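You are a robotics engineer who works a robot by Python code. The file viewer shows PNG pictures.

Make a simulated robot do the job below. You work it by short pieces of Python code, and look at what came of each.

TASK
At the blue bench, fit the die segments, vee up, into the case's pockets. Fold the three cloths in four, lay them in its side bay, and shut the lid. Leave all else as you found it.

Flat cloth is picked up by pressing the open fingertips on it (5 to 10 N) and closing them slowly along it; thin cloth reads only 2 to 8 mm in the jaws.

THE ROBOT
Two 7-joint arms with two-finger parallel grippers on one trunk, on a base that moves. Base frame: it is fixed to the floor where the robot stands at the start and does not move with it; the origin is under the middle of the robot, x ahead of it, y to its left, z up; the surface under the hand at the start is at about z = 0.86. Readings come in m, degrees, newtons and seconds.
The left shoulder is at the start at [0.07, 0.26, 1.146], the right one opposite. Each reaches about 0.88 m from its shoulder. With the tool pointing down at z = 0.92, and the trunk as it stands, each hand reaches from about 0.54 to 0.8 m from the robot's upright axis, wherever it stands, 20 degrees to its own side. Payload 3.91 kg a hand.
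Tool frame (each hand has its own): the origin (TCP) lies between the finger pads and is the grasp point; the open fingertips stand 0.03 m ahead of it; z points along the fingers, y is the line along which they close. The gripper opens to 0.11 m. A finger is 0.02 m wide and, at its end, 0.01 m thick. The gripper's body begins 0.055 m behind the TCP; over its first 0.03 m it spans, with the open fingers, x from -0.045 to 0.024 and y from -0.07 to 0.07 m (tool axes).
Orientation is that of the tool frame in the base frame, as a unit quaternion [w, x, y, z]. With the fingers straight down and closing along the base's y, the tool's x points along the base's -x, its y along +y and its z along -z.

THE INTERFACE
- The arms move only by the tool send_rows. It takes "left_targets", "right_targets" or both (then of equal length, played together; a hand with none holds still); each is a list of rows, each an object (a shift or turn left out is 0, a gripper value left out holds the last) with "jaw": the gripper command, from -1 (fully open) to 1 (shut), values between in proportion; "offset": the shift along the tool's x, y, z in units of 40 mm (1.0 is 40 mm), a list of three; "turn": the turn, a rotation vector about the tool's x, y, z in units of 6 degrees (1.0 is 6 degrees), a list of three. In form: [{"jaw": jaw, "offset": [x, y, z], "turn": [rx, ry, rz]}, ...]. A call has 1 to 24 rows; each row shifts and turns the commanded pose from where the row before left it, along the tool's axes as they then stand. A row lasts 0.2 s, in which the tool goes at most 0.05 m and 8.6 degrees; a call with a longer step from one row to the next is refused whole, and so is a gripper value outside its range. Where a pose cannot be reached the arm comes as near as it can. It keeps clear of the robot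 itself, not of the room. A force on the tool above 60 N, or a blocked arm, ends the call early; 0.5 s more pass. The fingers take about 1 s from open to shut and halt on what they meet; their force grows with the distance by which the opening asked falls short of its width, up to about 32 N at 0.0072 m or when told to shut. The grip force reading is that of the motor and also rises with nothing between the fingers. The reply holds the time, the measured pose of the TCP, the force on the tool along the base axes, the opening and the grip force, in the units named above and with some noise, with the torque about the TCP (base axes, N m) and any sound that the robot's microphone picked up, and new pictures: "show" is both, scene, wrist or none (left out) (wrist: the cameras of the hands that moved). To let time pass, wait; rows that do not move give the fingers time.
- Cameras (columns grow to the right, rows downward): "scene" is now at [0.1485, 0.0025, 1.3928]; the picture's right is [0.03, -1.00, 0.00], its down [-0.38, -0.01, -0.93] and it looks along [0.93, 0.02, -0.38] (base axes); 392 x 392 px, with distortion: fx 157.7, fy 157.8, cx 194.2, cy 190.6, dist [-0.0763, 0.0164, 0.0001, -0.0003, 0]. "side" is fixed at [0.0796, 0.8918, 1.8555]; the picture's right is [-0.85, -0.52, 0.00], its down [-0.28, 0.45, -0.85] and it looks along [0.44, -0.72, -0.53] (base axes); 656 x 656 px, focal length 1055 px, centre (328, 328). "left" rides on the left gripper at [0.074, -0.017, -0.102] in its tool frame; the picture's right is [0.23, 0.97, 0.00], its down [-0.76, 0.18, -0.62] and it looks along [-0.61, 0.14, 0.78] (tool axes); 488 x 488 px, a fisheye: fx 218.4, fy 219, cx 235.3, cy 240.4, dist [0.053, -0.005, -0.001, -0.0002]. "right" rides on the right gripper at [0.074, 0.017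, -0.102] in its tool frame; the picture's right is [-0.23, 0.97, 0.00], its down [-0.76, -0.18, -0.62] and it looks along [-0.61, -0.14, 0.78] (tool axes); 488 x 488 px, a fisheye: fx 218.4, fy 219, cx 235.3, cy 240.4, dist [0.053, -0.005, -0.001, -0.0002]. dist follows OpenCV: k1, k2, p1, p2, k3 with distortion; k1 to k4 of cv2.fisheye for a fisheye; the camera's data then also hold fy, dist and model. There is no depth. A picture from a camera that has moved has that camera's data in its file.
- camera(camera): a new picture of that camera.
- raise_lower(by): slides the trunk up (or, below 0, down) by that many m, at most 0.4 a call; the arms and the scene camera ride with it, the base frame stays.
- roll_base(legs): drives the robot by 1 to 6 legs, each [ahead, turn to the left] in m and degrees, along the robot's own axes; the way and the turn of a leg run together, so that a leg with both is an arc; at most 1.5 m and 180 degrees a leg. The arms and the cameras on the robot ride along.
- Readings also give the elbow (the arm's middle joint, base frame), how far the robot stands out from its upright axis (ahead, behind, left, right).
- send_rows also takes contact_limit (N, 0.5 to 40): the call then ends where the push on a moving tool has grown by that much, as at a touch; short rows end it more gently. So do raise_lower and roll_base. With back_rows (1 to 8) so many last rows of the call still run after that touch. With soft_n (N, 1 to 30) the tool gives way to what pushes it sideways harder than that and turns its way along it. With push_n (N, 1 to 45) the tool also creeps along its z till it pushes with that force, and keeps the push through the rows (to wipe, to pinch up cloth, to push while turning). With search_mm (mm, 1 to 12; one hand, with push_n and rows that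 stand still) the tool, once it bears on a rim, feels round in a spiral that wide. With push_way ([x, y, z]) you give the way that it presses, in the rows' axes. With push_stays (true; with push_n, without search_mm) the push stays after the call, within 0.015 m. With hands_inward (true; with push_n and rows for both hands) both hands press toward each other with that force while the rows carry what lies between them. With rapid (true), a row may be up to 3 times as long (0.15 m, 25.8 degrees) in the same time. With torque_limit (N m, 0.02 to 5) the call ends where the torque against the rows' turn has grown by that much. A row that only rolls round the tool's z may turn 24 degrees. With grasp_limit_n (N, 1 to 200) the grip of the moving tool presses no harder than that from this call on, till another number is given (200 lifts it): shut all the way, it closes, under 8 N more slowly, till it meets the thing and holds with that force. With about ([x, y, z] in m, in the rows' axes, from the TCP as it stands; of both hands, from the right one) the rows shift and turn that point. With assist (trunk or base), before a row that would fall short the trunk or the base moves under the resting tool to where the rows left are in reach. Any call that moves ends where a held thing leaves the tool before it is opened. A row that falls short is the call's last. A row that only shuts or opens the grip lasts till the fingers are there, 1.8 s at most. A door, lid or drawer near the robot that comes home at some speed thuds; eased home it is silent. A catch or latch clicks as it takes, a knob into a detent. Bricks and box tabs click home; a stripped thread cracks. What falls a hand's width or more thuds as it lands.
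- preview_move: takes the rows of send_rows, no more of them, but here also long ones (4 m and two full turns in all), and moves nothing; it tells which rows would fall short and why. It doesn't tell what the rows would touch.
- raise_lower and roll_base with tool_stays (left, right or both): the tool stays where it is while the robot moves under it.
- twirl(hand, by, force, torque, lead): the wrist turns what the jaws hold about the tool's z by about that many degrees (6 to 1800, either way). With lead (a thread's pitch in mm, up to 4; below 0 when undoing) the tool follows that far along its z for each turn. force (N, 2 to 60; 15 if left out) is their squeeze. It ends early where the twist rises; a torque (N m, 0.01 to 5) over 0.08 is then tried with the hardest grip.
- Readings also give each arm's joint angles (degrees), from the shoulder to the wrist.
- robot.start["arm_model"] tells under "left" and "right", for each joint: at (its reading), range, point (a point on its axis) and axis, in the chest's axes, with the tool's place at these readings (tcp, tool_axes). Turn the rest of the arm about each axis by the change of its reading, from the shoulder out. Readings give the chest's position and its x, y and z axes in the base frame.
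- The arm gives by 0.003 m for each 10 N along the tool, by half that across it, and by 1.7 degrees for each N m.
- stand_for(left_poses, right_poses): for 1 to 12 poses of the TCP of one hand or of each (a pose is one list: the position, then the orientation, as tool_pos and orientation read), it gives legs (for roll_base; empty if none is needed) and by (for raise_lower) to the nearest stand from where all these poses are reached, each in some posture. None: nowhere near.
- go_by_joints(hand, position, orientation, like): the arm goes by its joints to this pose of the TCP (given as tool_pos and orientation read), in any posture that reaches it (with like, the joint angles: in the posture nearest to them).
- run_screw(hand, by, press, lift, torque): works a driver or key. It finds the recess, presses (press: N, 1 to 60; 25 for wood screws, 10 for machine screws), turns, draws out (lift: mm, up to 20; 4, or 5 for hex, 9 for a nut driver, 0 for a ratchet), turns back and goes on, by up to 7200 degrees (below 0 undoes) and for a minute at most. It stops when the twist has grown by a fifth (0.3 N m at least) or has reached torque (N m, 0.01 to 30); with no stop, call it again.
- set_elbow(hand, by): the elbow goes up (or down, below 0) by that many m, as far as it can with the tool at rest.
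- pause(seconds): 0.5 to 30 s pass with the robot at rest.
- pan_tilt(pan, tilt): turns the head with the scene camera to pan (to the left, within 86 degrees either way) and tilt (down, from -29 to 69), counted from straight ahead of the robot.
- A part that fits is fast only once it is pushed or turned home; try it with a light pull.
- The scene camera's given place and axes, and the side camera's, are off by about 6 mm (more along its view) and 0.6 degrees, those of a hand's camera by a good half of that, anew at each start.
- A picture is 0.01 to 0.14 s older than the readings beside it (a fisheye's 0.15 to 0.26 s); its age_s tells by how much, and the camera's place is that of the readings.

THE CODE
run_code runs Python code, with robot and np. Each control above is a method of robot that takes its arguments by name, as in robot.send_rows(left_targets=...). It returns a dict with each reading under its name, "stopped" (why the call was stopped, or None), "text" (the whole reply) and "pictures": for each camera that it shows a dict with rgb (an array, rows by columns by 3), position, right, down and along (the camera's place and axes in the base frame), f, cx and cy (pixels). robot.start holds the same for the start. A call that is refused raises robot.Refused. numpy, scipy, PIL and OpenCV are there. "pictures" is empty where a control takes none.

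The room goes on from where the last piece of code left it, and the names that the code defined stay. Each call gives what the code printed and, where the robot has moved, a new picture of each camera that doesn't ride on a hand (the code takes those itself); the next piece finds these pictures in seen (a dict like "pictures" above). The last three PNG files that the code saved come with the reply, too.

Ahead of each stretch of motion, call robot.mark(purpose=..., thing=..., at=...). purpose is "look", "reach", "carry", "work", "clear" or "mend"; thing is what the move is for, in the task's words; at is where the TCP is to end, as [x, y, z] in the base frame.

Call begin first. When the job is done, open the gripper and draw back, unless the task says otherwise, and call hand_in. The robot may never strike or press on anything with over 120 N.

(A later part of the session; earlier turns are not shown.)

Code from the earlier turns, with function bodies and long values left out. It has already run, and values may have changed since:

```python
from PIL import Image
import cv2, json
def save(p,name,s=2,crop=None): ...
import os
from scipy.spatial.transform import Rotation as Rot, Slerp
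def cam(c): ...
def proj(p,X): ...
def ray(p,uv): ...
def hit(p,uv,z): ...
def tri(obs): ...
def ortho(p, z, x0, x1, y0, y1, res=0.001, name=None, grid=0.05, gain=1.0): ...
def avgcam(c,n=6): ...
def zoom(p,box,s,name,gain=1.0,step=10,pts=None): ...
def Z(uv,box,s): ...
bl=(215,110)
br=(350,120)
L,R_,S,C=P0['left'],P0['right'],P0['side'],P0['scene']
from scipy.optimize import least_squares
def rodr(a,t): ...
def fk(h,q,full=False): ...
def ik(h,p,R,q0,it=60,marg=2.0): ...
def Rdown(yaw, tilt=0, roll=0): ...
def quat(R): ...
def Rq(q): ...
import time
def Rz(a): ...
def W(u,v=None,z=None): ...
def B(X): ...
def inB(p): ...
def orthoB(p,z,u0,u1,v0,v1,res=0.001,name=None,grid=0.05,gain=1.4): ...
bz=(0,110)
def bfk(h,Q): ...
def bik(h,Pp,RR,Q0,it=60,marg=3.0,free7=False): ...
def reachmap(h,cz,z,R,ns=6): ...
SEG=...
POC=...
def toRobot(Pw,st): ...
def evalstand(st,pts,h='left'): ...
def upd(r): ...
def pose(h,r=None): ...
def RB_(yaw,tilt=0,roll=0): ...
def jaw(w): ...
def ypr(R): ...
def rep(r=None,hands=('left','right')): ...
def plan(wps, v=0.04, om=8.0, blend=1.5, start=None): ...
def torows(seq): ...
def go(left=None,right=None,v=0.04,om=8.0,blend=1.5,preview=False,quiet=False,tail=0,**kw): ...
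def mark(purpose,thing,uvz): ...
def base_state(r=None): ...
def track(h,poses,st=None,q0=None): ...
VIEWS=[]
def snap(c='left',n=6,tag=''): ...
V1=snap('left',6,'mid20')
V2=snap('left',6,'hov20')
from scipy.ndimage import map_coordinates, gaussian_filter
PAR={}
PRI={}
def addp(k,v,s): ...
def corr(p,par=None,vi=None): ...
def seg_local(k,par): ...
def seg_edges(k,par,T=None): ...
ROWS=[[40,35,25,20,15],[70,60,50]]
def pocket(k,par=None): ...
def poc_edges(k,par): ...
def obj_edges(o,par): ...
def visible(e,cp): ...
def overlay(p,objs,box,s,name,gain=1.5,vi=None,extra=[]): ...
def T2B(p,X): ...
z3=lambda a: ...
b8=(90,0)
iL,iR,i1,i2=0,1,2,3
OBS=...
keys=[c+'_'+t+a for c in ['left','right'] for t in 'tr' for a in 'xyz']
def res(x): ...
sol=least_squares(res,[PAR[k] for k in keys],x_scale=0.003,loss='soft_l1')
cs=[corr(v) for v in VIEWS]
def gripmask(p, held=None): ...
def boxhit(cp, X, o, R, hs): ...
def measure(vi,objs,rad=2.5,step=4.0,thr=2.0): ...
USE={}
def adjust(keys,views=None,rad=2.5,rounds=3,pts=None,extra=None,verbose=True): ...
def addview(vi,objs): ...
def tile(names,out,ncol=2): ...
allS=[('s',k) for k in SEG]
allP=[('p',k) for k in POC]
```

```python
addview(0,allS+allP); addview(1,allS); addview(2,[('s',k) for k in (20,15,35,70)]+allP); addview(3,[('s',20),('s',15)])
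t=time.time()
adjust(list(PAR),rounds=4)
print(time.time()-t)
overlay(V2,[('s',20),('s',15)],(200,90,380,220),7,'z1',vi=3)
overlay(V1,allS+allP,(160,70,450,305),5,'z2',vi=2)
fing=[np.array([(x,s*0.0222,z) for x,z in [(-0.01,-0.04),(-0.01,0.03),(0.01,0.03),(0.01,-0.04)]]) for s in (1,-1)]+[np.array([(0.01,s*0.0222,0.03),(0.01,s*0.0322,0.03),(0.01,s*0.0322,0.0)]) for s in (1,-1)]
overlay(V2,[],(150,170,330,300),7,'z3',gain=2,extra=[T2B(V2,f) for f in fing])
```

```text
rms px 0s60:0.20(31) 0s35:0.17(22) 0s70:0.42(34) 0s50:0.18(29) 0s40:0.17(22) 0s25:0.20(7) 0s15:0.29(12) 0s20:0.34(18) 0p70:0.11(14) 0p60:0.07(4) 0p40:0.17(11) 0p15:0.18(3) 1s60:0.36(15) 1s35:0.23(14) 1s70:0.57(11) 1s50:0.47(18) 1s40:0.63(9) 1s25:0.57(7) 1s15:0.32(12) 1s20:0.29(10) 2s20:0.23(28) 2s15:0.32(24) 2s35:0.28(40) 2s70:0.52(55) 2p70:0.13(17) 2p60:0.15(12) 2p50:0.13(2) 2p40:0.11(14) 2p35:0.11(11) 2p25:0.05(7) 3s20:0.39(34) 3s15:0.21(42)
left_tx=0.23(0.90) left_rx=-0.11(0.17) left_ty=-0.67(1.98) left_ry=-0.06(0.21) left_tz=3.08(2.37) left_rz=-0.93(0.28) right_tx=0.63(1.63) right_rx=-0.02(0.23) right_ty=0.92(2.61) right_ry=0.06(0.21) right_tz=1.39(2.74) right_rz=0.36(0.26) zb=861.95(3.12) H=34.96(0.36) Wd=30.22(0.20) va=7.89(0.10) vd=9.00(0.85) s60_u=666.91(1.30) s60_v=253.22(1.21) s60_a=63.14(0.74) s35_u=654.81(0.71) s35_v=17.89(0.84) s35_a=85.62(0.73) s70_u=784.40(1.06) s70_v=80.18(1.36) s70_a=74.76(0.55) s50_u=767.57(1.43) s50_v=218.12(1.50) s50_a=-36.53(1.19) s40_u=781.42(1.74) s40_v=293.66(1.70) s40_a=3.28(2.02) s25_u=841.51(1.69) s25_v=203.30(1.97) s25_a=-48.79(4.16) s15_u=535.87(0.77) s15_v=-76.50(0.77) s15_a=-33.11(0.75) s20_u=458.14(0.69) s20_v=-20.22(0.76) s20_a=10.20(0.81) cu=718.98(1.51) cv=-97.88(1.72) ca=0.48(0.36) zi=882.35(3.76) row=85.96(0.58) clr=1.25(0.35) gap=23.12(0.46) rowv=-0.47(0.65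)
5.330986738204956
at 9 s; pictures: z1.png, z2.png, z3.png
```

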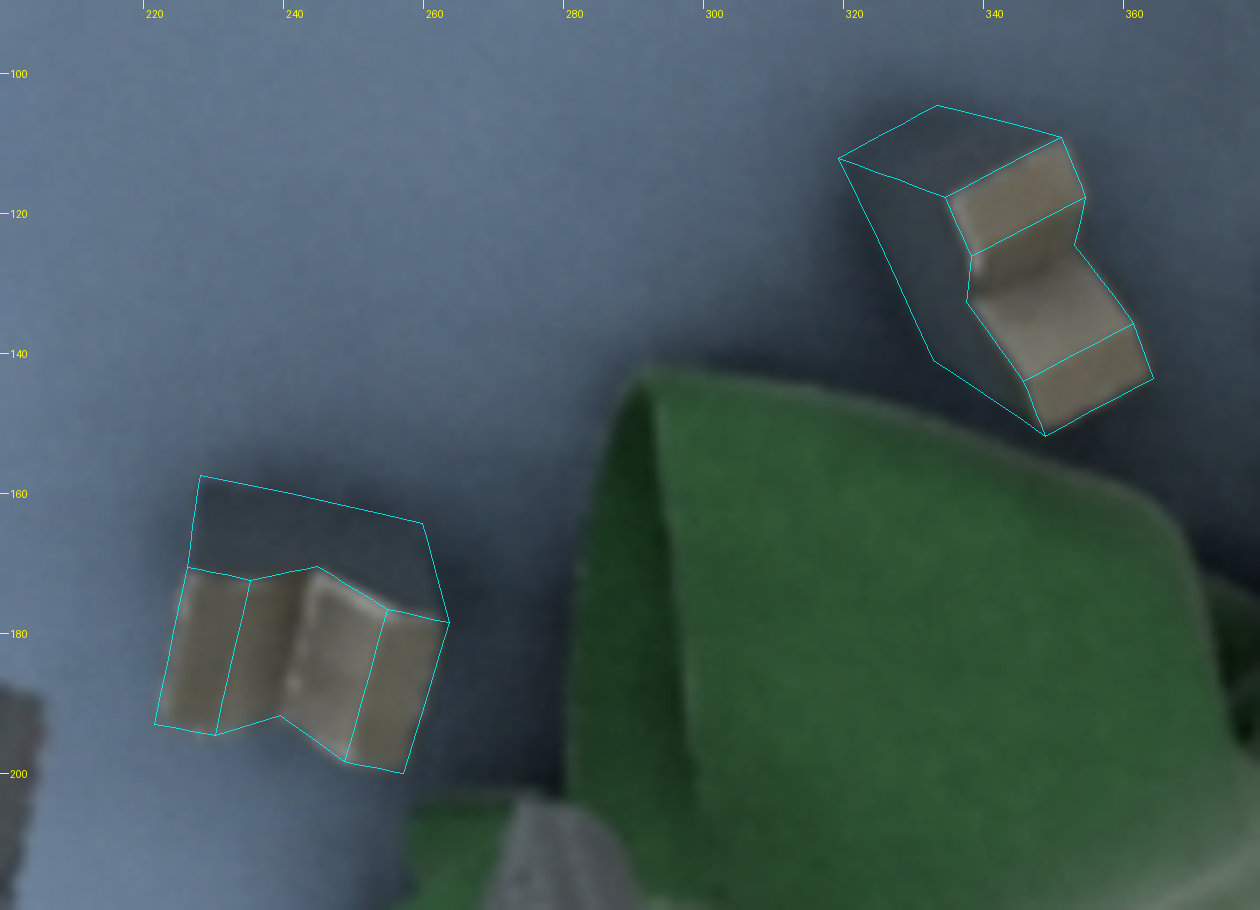

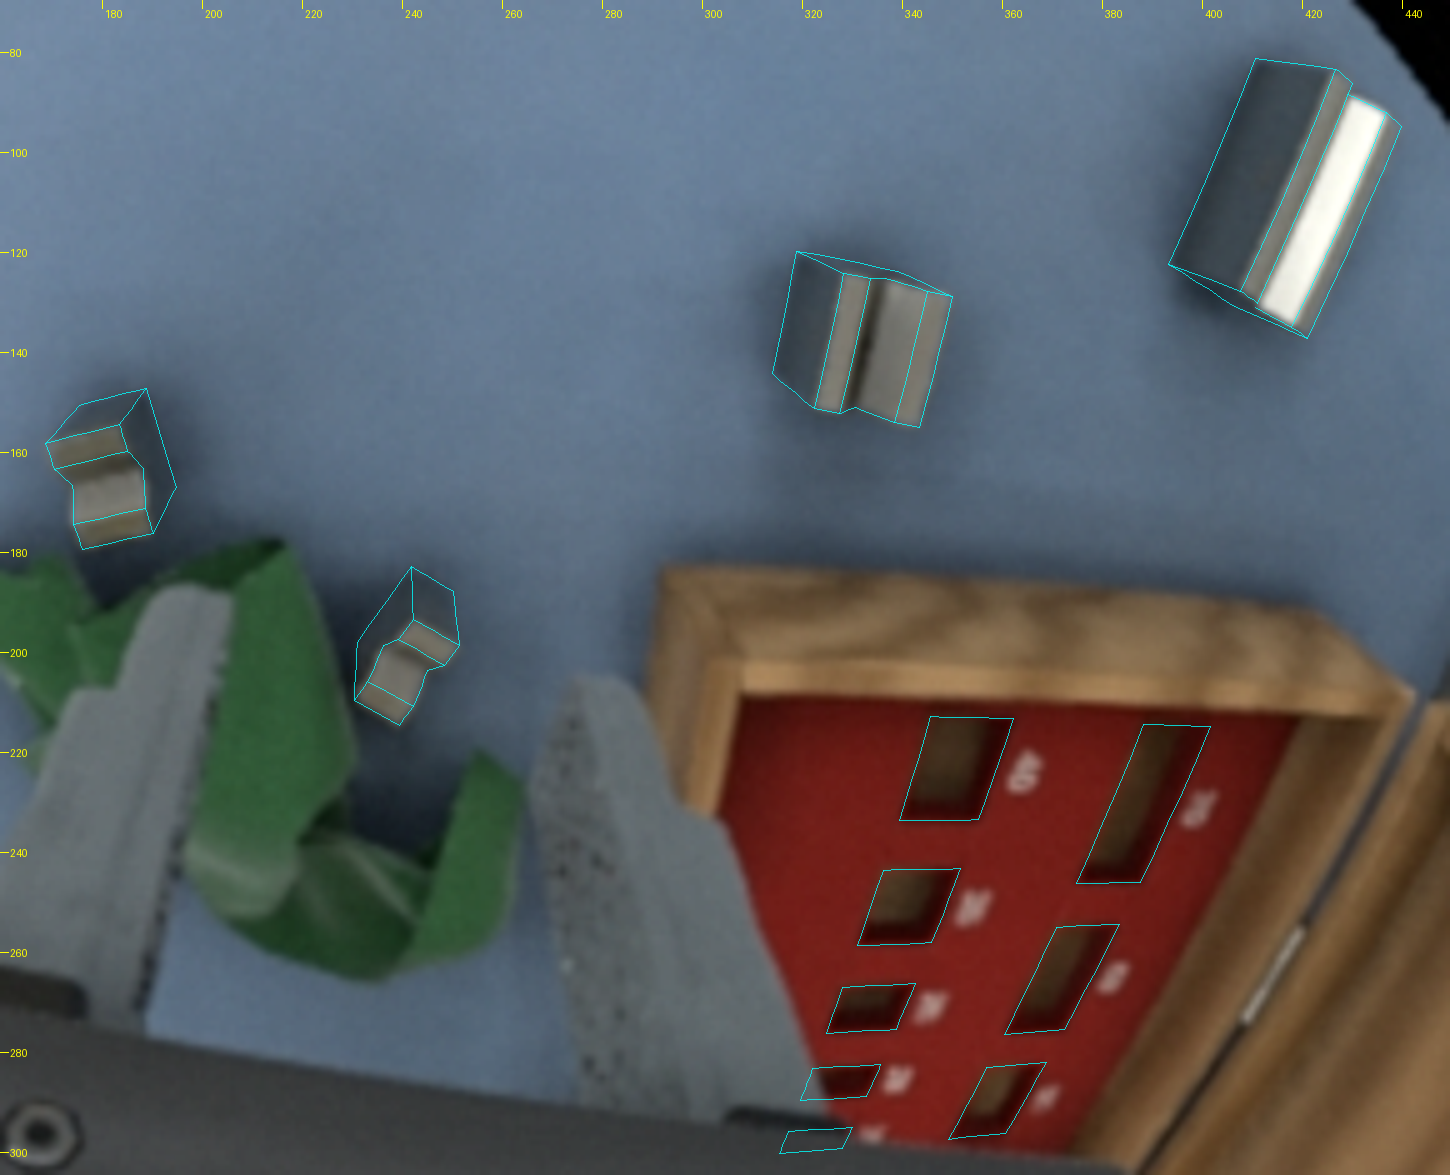

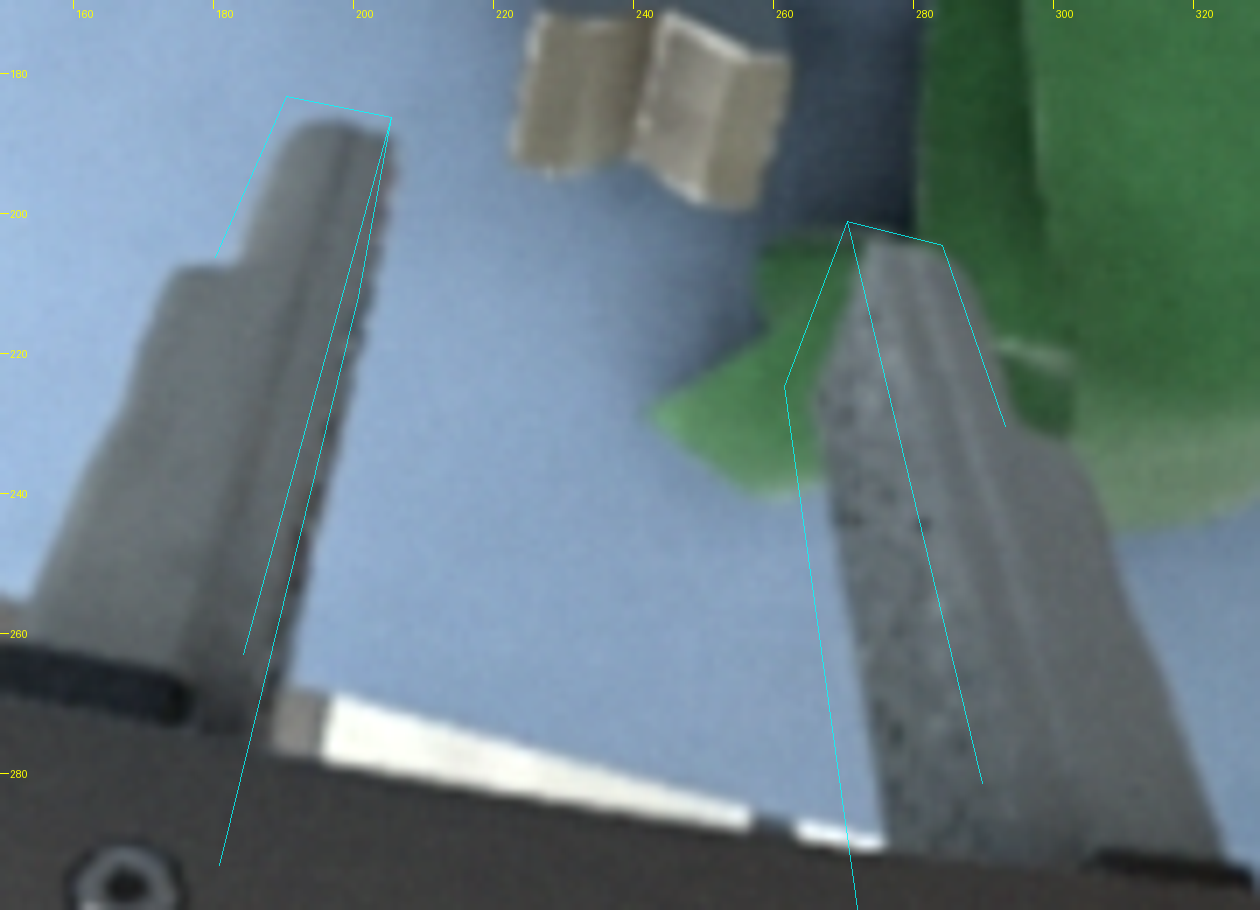

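```python
addp('fx',0.010,0.0004); addp('fz',0.030,0.0006); addp('fy',0.0,0.0002)
def fing_edges(vi,par):
    p=VIEWS[vi]; w=p['w']/2+par['fy']; fx=par['fx']; fz=par['fz']; E=[]; up=[np.array([0,0,1.])]
    for s in (1,-1):
        E+=[((-fx,s*w,-0.012),(-fx,s*w,fz-0.002)),((-fx+0.002,s*w,fz),(fx-0.002,s*w,fz)),((fx,s*(w+0.001),fz),(fx,s*(w+0.006),fz))]
    return [(T2B(p,a),T2B(p,b),up) for a,b in E]
def obj_edges(o,par):
    if o[0]=='s': return seg_edges(o[1],par)
    if o[0]=='p': return poc_edges(o[1],par)
    if o[0]=='f': return fing_edges(o[1],par)
    if o[0]=='h': return held_edges(o,par)
_gm=gripmask
def measure_all(vi,objs,rad=2.5,**k):
    global gripmask
    a=_measure(vi,[o for o in objs if o[0] in 'sp'],rad,**k)
    gripmask=lambda p:np.zeros(p['rgb'].shape[:2],np.uint8)
    try: b=_measure(vi,[o for o in objs if o[0]=='f'],rad,**k)
    finally: gripmask=_gm
    return a+b
_measure=measure; measure=measure_all
PAR.update(left_tx=-0.0018,left_ty=-0.001,left_ry=np.radians(0.2))
for vi in (0,1,2,3): USE[vi]=[o for o in USE[vi] if o[0]!='f']+[('f',vi)]
def vprior(par): # the fingers ride with the camera: no per-view shift for them
    return np.zeros(1)
_corr=corr
def adjust(keys,views=None,rad=2.5,rounds=3,extra=None,verbose=True):
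    views=views if views is not None else list(USE)
    for rd in range(rounds):
        M={}
        for vi in views:
            ms=measure(vi,USE[vi],rad if rd==0 else max(1.5,rad*0.65**rd)); M[vi]={}
            for o in USE[vi]:
                mm=[m for m in ms if m[0]==o]
                if mm: M[vi][o]=[np.array([m[j] for m in mm]) for j in range(1,6)]
        def res(x,split=False):
            par=dict(PAR); par.update(zip(keys,x)); out=[]; EE={}; lab=[]
            for vi in views:
                q=corr(VIEWS[vi],par,vi); q0=corr(VIEWS[vi],par,None)
                for o,(ei,t,c,nr,w) in M[vi].items():
                    if o not in EE: E=obj_edges(o,par); EE[o]=(np.array([e[0] for e in E]),np.array([e[1] for e in E]))
                    A,Bb=EE[o]; X=A[ei]+(Bb[ei]-A[ei])*t[:,None]
                    out.append(((proj(q0 if o[0] in 'fh' else q,X)-c)*nr).sum(1)*w/0.5); lab.append((vi,o))
            if split: return lab,out
            if extra: out.append(extra(par))
            return np.r_[np.concatenate(out),[(par[k]-PRI[k][0])/PRI[k][1] for k in keys]]
        sol=least_squares(res,[PAR[k] for k in keys],x_scale=[PRI[k][1] for k in keys],loss='soft_l1',max_nfev=12); PAR.update(zip(keys,map(float,sol.x)))
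    cov=np.linalg.inv(sol.jac.T@sol.jac); sd=dict(zip(keys,np.sqrt(np.diag(cov))))
    if verbose:
        lab,out=res(sol.x,True); print('rms px',' '.join('%d%s%s:%.2f(%d)'%(l[0],l[1][0],l[1][1],0.5*np.sqrt(np.mean(o**2)),len(o)) for l,o in zip(lab,out)))
        f=lambda k:(57.3 if '_r' in k else 1 if (k.endswith('_a') or k=='ca' or k[-3:] in('_ya','_pi','_lo')) else 1000)
        print(' '.join('%s=%.2f(%.2f)'%(k,PAR[k]*f(k),sd[k]*f(k)) for k in keys if not(k[0]=='v' and k[1].isdigit())))
adjust(list(PAR),rounds=5,rad=4)
overlay(V2,[('f',3),('s',20)],(150,150,330,300),7,'z1',gain=2)
overlay(L,[('f',0)],(80,160,380,300),5,'z2',gain=2)
overlay(R_,[('f',1)],(100,160,400,300),5,'z3',gain=2)
```

```text
rms px 0s60:0.20(30) 0s35:0.21(22) 0s70:0.41(34) 0s50:0.19(29) 0s40:0.17(22) 0s25:0.29(6) 0s15:0.29(11) 0s20:0.35(18) 0p70:0.09(14) 0p60:0.15(5) 0p40:0.14(11) 0p35:0.00(1) 0p15:0.17(3) 0f0:0.45(24) 1s60:0.38(14) 1s35:0.46(14) 1s70:0.48(15) 1s50:0.47(18) 1s40:0.54(8) 1s25:0.50(9) 1s15:0.35(12) 1s20:0.34(10) 1f1:0.20(28) 2s20:0.23(28) 2s15:0.34(24) 2s35:0.27(38) 2s70:0.54(54) 2p70:0.13(17) 2p60:0.12(12) 2p50:0.09(3) 2p40:0.08(14) 2p35:0.14(11) 2p25:0.07(5) 2f2:0.40(24) 3s20:0.40(34) 3s15:0.22(42) 3f3:0.79(27)
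left_tx=-2.44(0.38) left_rx=0.07(0.13) left_ty=-2.88(0.53) left_ry=0.42(0.15) left_tz=7.61(0.78) left_rz=-1.03(0.12) right_tx=0.81(0.35) right_rx=0.03(0.17) right_ty=-0.80(0.62) right_ry=0.01(0.12) right_tz=2.02(0.69) right_rz=0.26(0.11) zb=857.95(1.14) H=34.89(0.35) Wd=30.16(0.18) va=7.90(0.10) vd=9.04(0.85) s60_u=665.90(0.86) s60_v=255.00(1.01) s60_a=63.26(0.70) s35_u=653.69(0.55) s35_v=19.01(0.60) s35_a=85.72(0.71) s70_u=783.41(0.86) s70_v=81.79(0.86) s70_a=74.79(0.49) s50_u=766.64(1.09) s50_v=219.86(1.10) s50_a=-36.64(1.18) s40_u=780.60(1.19) s40_v=295.93(1.27) s40_a=3.21(2.02) s25_u=840.76(1.32) s25_v=204.25(1.38) s25_a=-51.09(3.36) s15_u=535.40(0.46) s15_v=-75.29(0.51) s15_a=-32.71(0.73) s20_u=457.68(0.47) s20_v=-19.47(0.43) s20_a=10.43(0.77) cu=716.81(0.98) cv=-94.68(1.23) ca=0.53(0.26) zi=880.37(1.98) row=85.27(0.53) clr=0.94(0.33) gap=22.29(0.36) rowv=-0.03(0.61) fx=9.75(0.14) fz=29.82(0.62) fy=0.07(0.13)
at 9 s; pictures: z1.png, z2.png, z3.png
```

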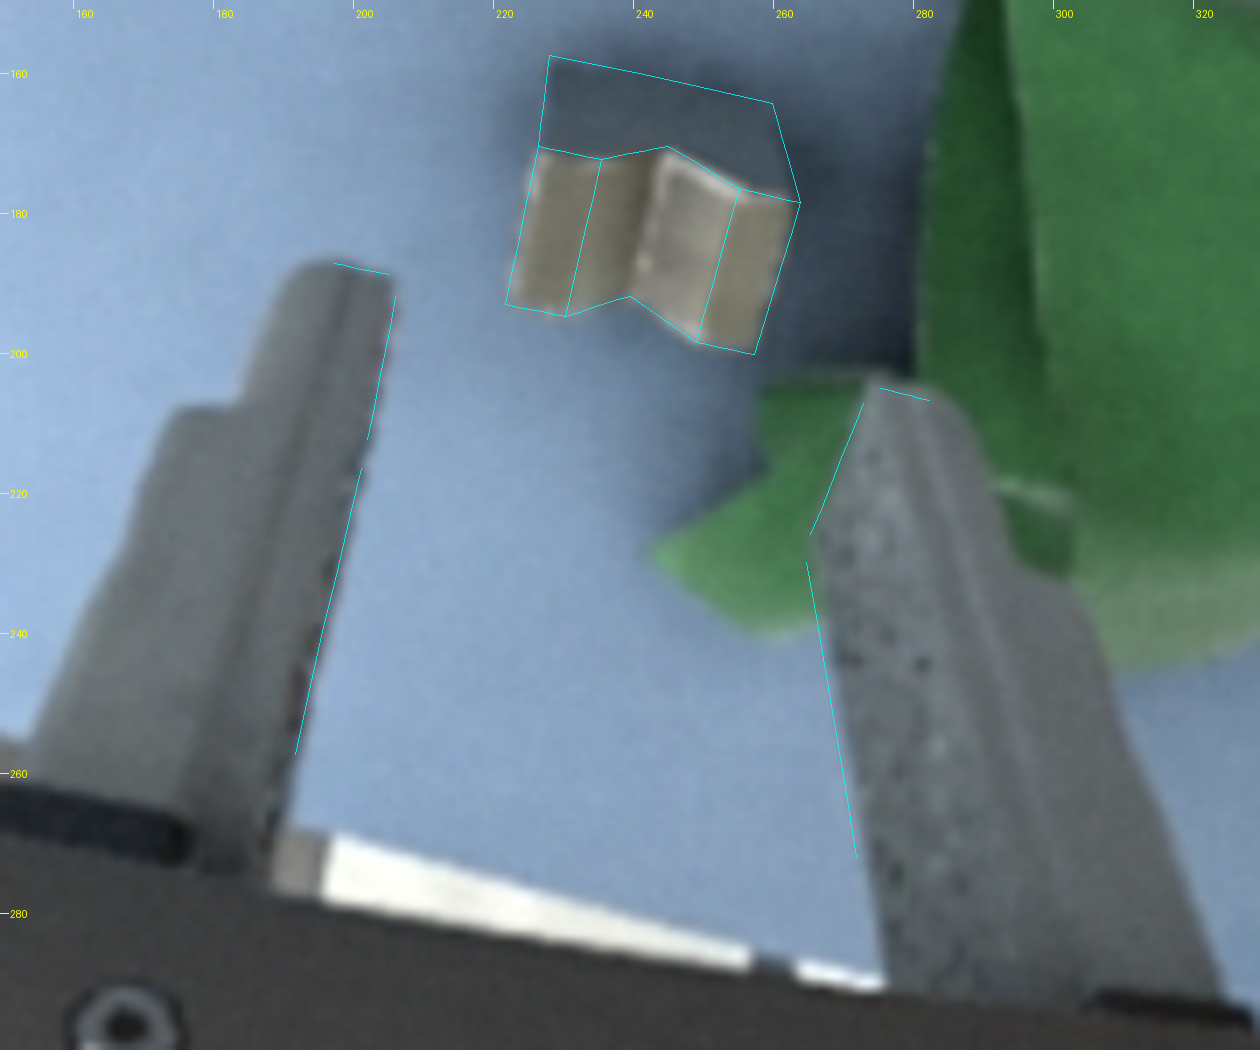

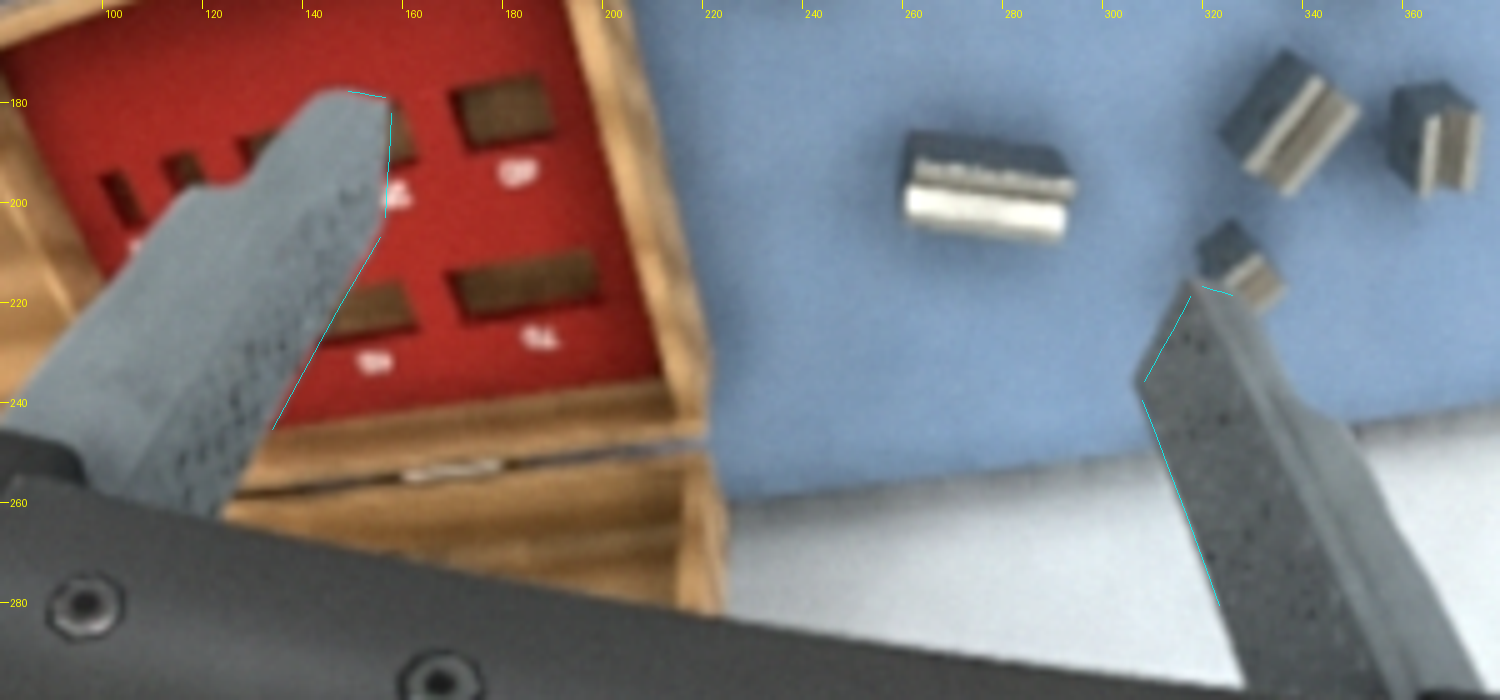

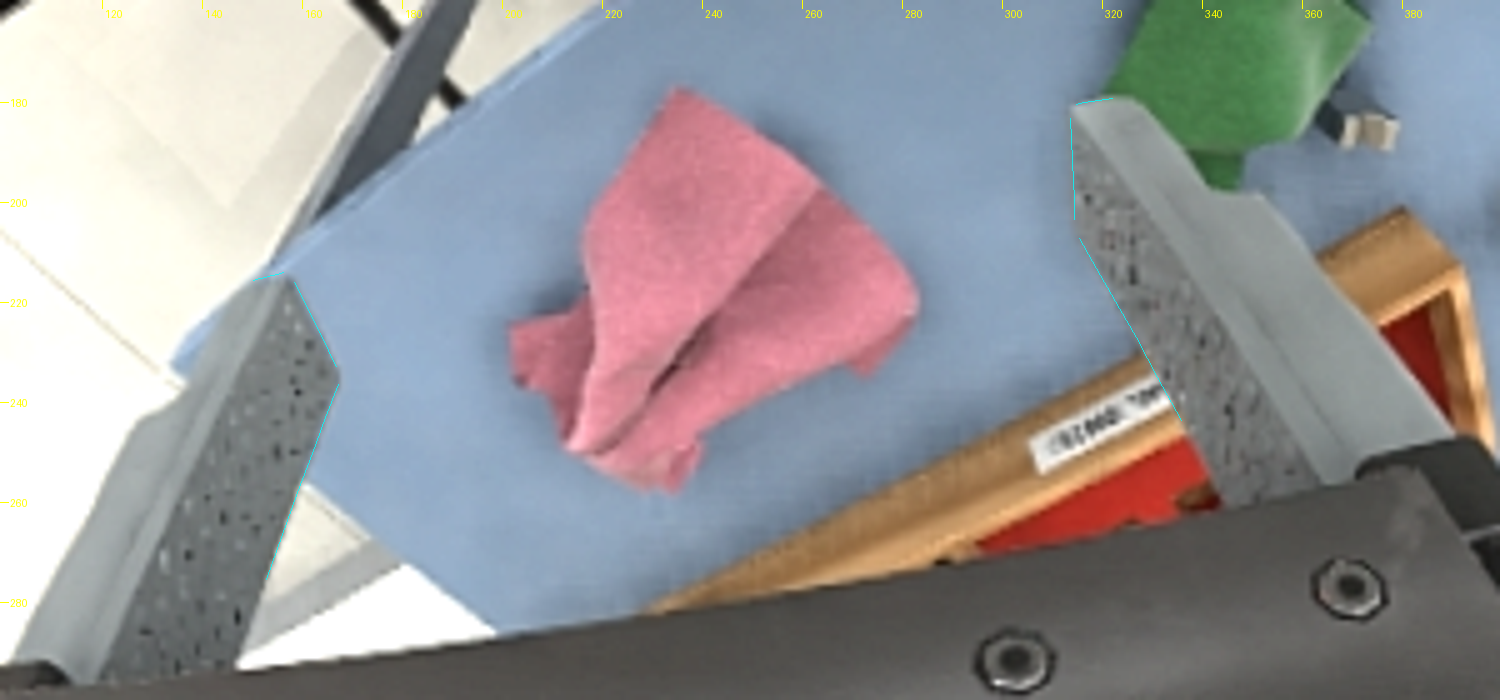

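```python
def grip(h,w,n=1,**kw):
    r=upd(robot.send_rows(**{h+'_targets':[{'jaw':jaw(w)}]+[{}]*(n-1)},**kw)); return r
ZG=0.905
k=20
tgt=(PAR['s20_u'],PAR['s20_v'])
go(left=[((*tgt,0.935),RB_(PAR['s20_a']-180),0.040),((*tgt,ZG),None,0.040)],v=0.02)
V3=snap('left',6,'at20')
grip('left',0.0); rep(hands=['left'])
V4=snap('left',6,'grip20')
zoom(V3,(170,130,330,290),4,'a',1.8); zoom(V4,(170,130,330,290),4,'b',1.8); tile(['a','b'],'z1')
```

```text
t 10.9 stopped: None | base [-0.0006, -0.0005, 0.3] chest z 1.3009
  left uvz [0.4577, -0.0199, 0.9055] ypr [-169.51, 0.22, -0.07] F [0.6, -0.2, 0.0] T [0.04, 0.06, 0.01] w 0.0405 grip 0.0 q [92, 18, -124, 112, -58, -10, 34]
  >> left joints allow a turn about the tool's z of: [210.0, -140.0]
t 11.6 stopped: None | base [-0.0006, -0.0005, 0.3] chest z 1.3008
  left uvz [0.458, -0.019, 0.9052] ypr [-169.51, 0.22, -0.07] F [0.5, -0.3, 0.0] T [0.06, 0.06, 0.0] w 0.0297 grip 31.9 q [92, 18, -124, 113, -58, -10, 34]
  >> left joints allow a turn about the tool's z of: [210.0, -140.0]
at 12 s; pictures: scene, side, z1.png
```

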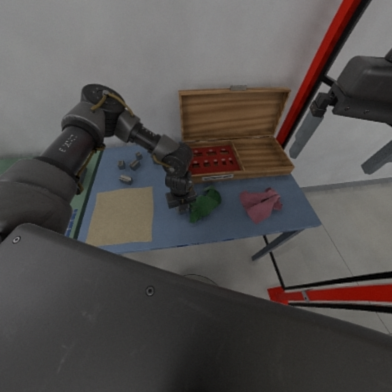

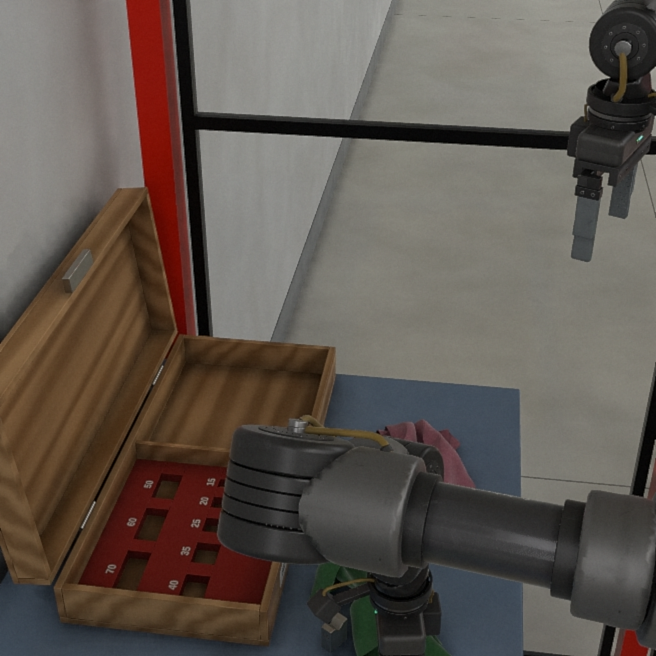

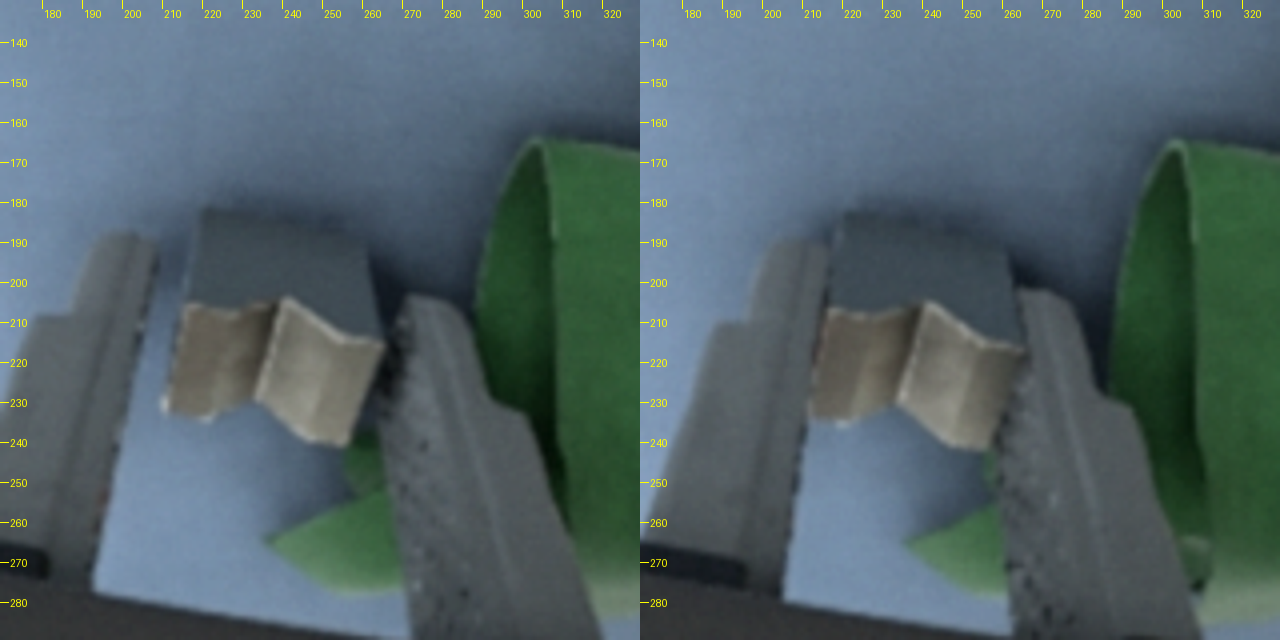

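```python
pk=pocket(20); print(pk)
mark('carry','die segment 20',(pk[0],pk[1],0.915))
go(left=[((0.458,-0.019,0.96),None),((0.458,-0.03,1.0),RB_(-140))])
r=upd(robot.roll_base(legs=[[0.24,0]])); rep()
go(left=[((pk[0],pk[1],0.985),RB_(-89.5)),((pk[0],pk[1],0.945),None,None,0.02)],preview=True)
```

```text
[ 0.71845258 -0.27154996  0.88036988]
t 13.5 stopped: None | base [-0.0006, -0.0005, 0.3] chest z 1.2996
  left uvz [0.4578, -0.03, 1.0002] ypr [-140.24, 0.08, 0.35] F [0.3, 0.2, -1.7] T [-0.03, 0.05, 0.0] w 0.0295 grip 31.9 q [103, 20, -117, 120, -64, -1, 70]
  >> left joints allow a turn about the tool's z of: [240.0, -100.0]
t 16.4 stopped: stopped in leg 1: the held thing left the tool; the commanded pose is now the measured one | base [0.237, -0.001, 0.1] chest z 1.2996
  left uvz [0.6785, -0.1222, 1.0002] ypr [-140.4, 0.08, 0.35] F [0.1, 0.1, -0.6] T [0.01, 0.02, 0.0] w 0.0 grip 22.0 q [103, 20, -117, 120, -64, 0, 70]
  right uvz [0.4942, -0.365, 1.3554] ypr [-22.73, -0.0, 0.11] F [-0.1, -0.2, 0.0] T [0.02, -0.02, 0.01] w 0.11 grip 0.2 q [143, 25, -90, 119, -84, 52, -172]
  >> stopped in leg 1: the held thing left the tool; the commanded pose is now the measured one
10 rows; every row is in reach
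at 16 s; pictures: scene, side
```

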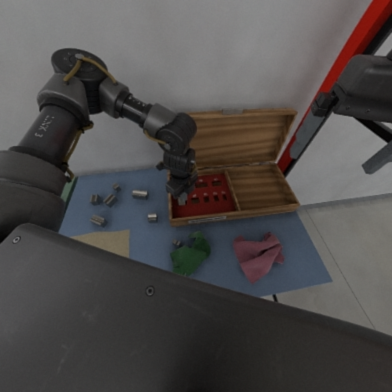

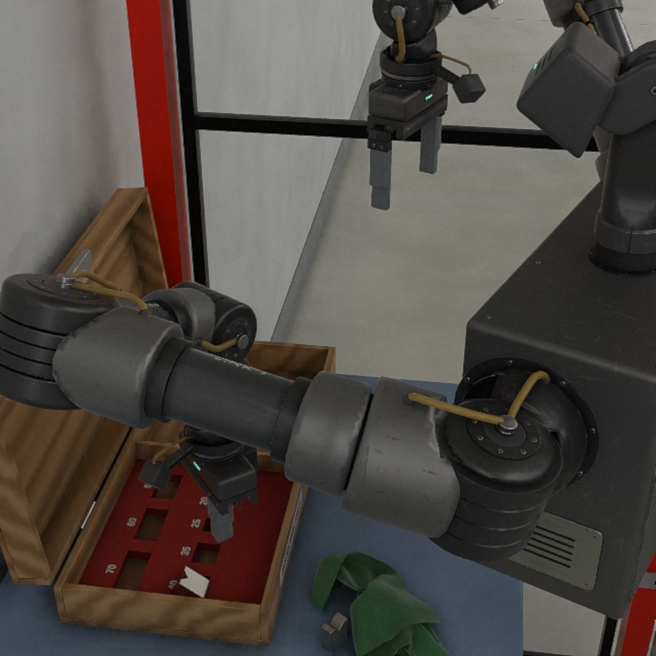

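```python
print(r['text'])
V5=snap('left',8,'dropped'); S2=avgcam('side',6); C2=avgcam('scene',6)
zoom(V5,(100,80,400,300),5,'z1',1.6,20); zoom(S2,(130,500,260,630),9,'z2',1.4)
```

```text
clock: 16.4
left_tool_pos: [0.6736, 0.1468, 1.0002]
left_orientation: [0.003, 0.857, 0.516, 0.001]
left_contact_force: [0.1, 0.1, -0.6]
left_ft_torque: [0.0, 0.02, 0.0]
left_gripper_width: 0.0
left_finger_force: 22.0
left_joint angles: [102.8, 19.5, -116.7, 119.8, -64.5, -0.5, 69.6]
left_elbow: [0.669, 0.36, 1.367]
right_tool_pos: [0.5963, -0.1481, 1.3554]
right_orientation: [0.0, 0.002, 1.0, 0.001]
right_contact_force: [0.0, -0.2, 0.0]
right_ft_torque: [0.03, -0.01, 0.01]
right_gripper_width: 0.11
right_finger_force: 0.2
right_joint angles: [142.8, 24.6, -90.5, 119.0, -83.7, 52.2, -172.5]
right_elbow: [0.524, -0.39, 1.584]
trunk travel left (down, up): [-0.81, 0.13]
robot x, y, heading: [0.237, -0.001, 0.1]
stands out: [0.5, 0.28, 0.43, 0.45]
chest position: [0.2397, -0.0001, 1.2996]
chest axes: [[1.0, -0.0012, -0.0009], [0.0012, 1.0, 0.0], [0.0009, 0.0, 1.0]]
head pan, tilt: [15.0, 55.0]
stopped in leg 1: the held thing left the tool; the commanded pose is now the measured one
at 16 s; pictures: z1.png, z2.png
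```

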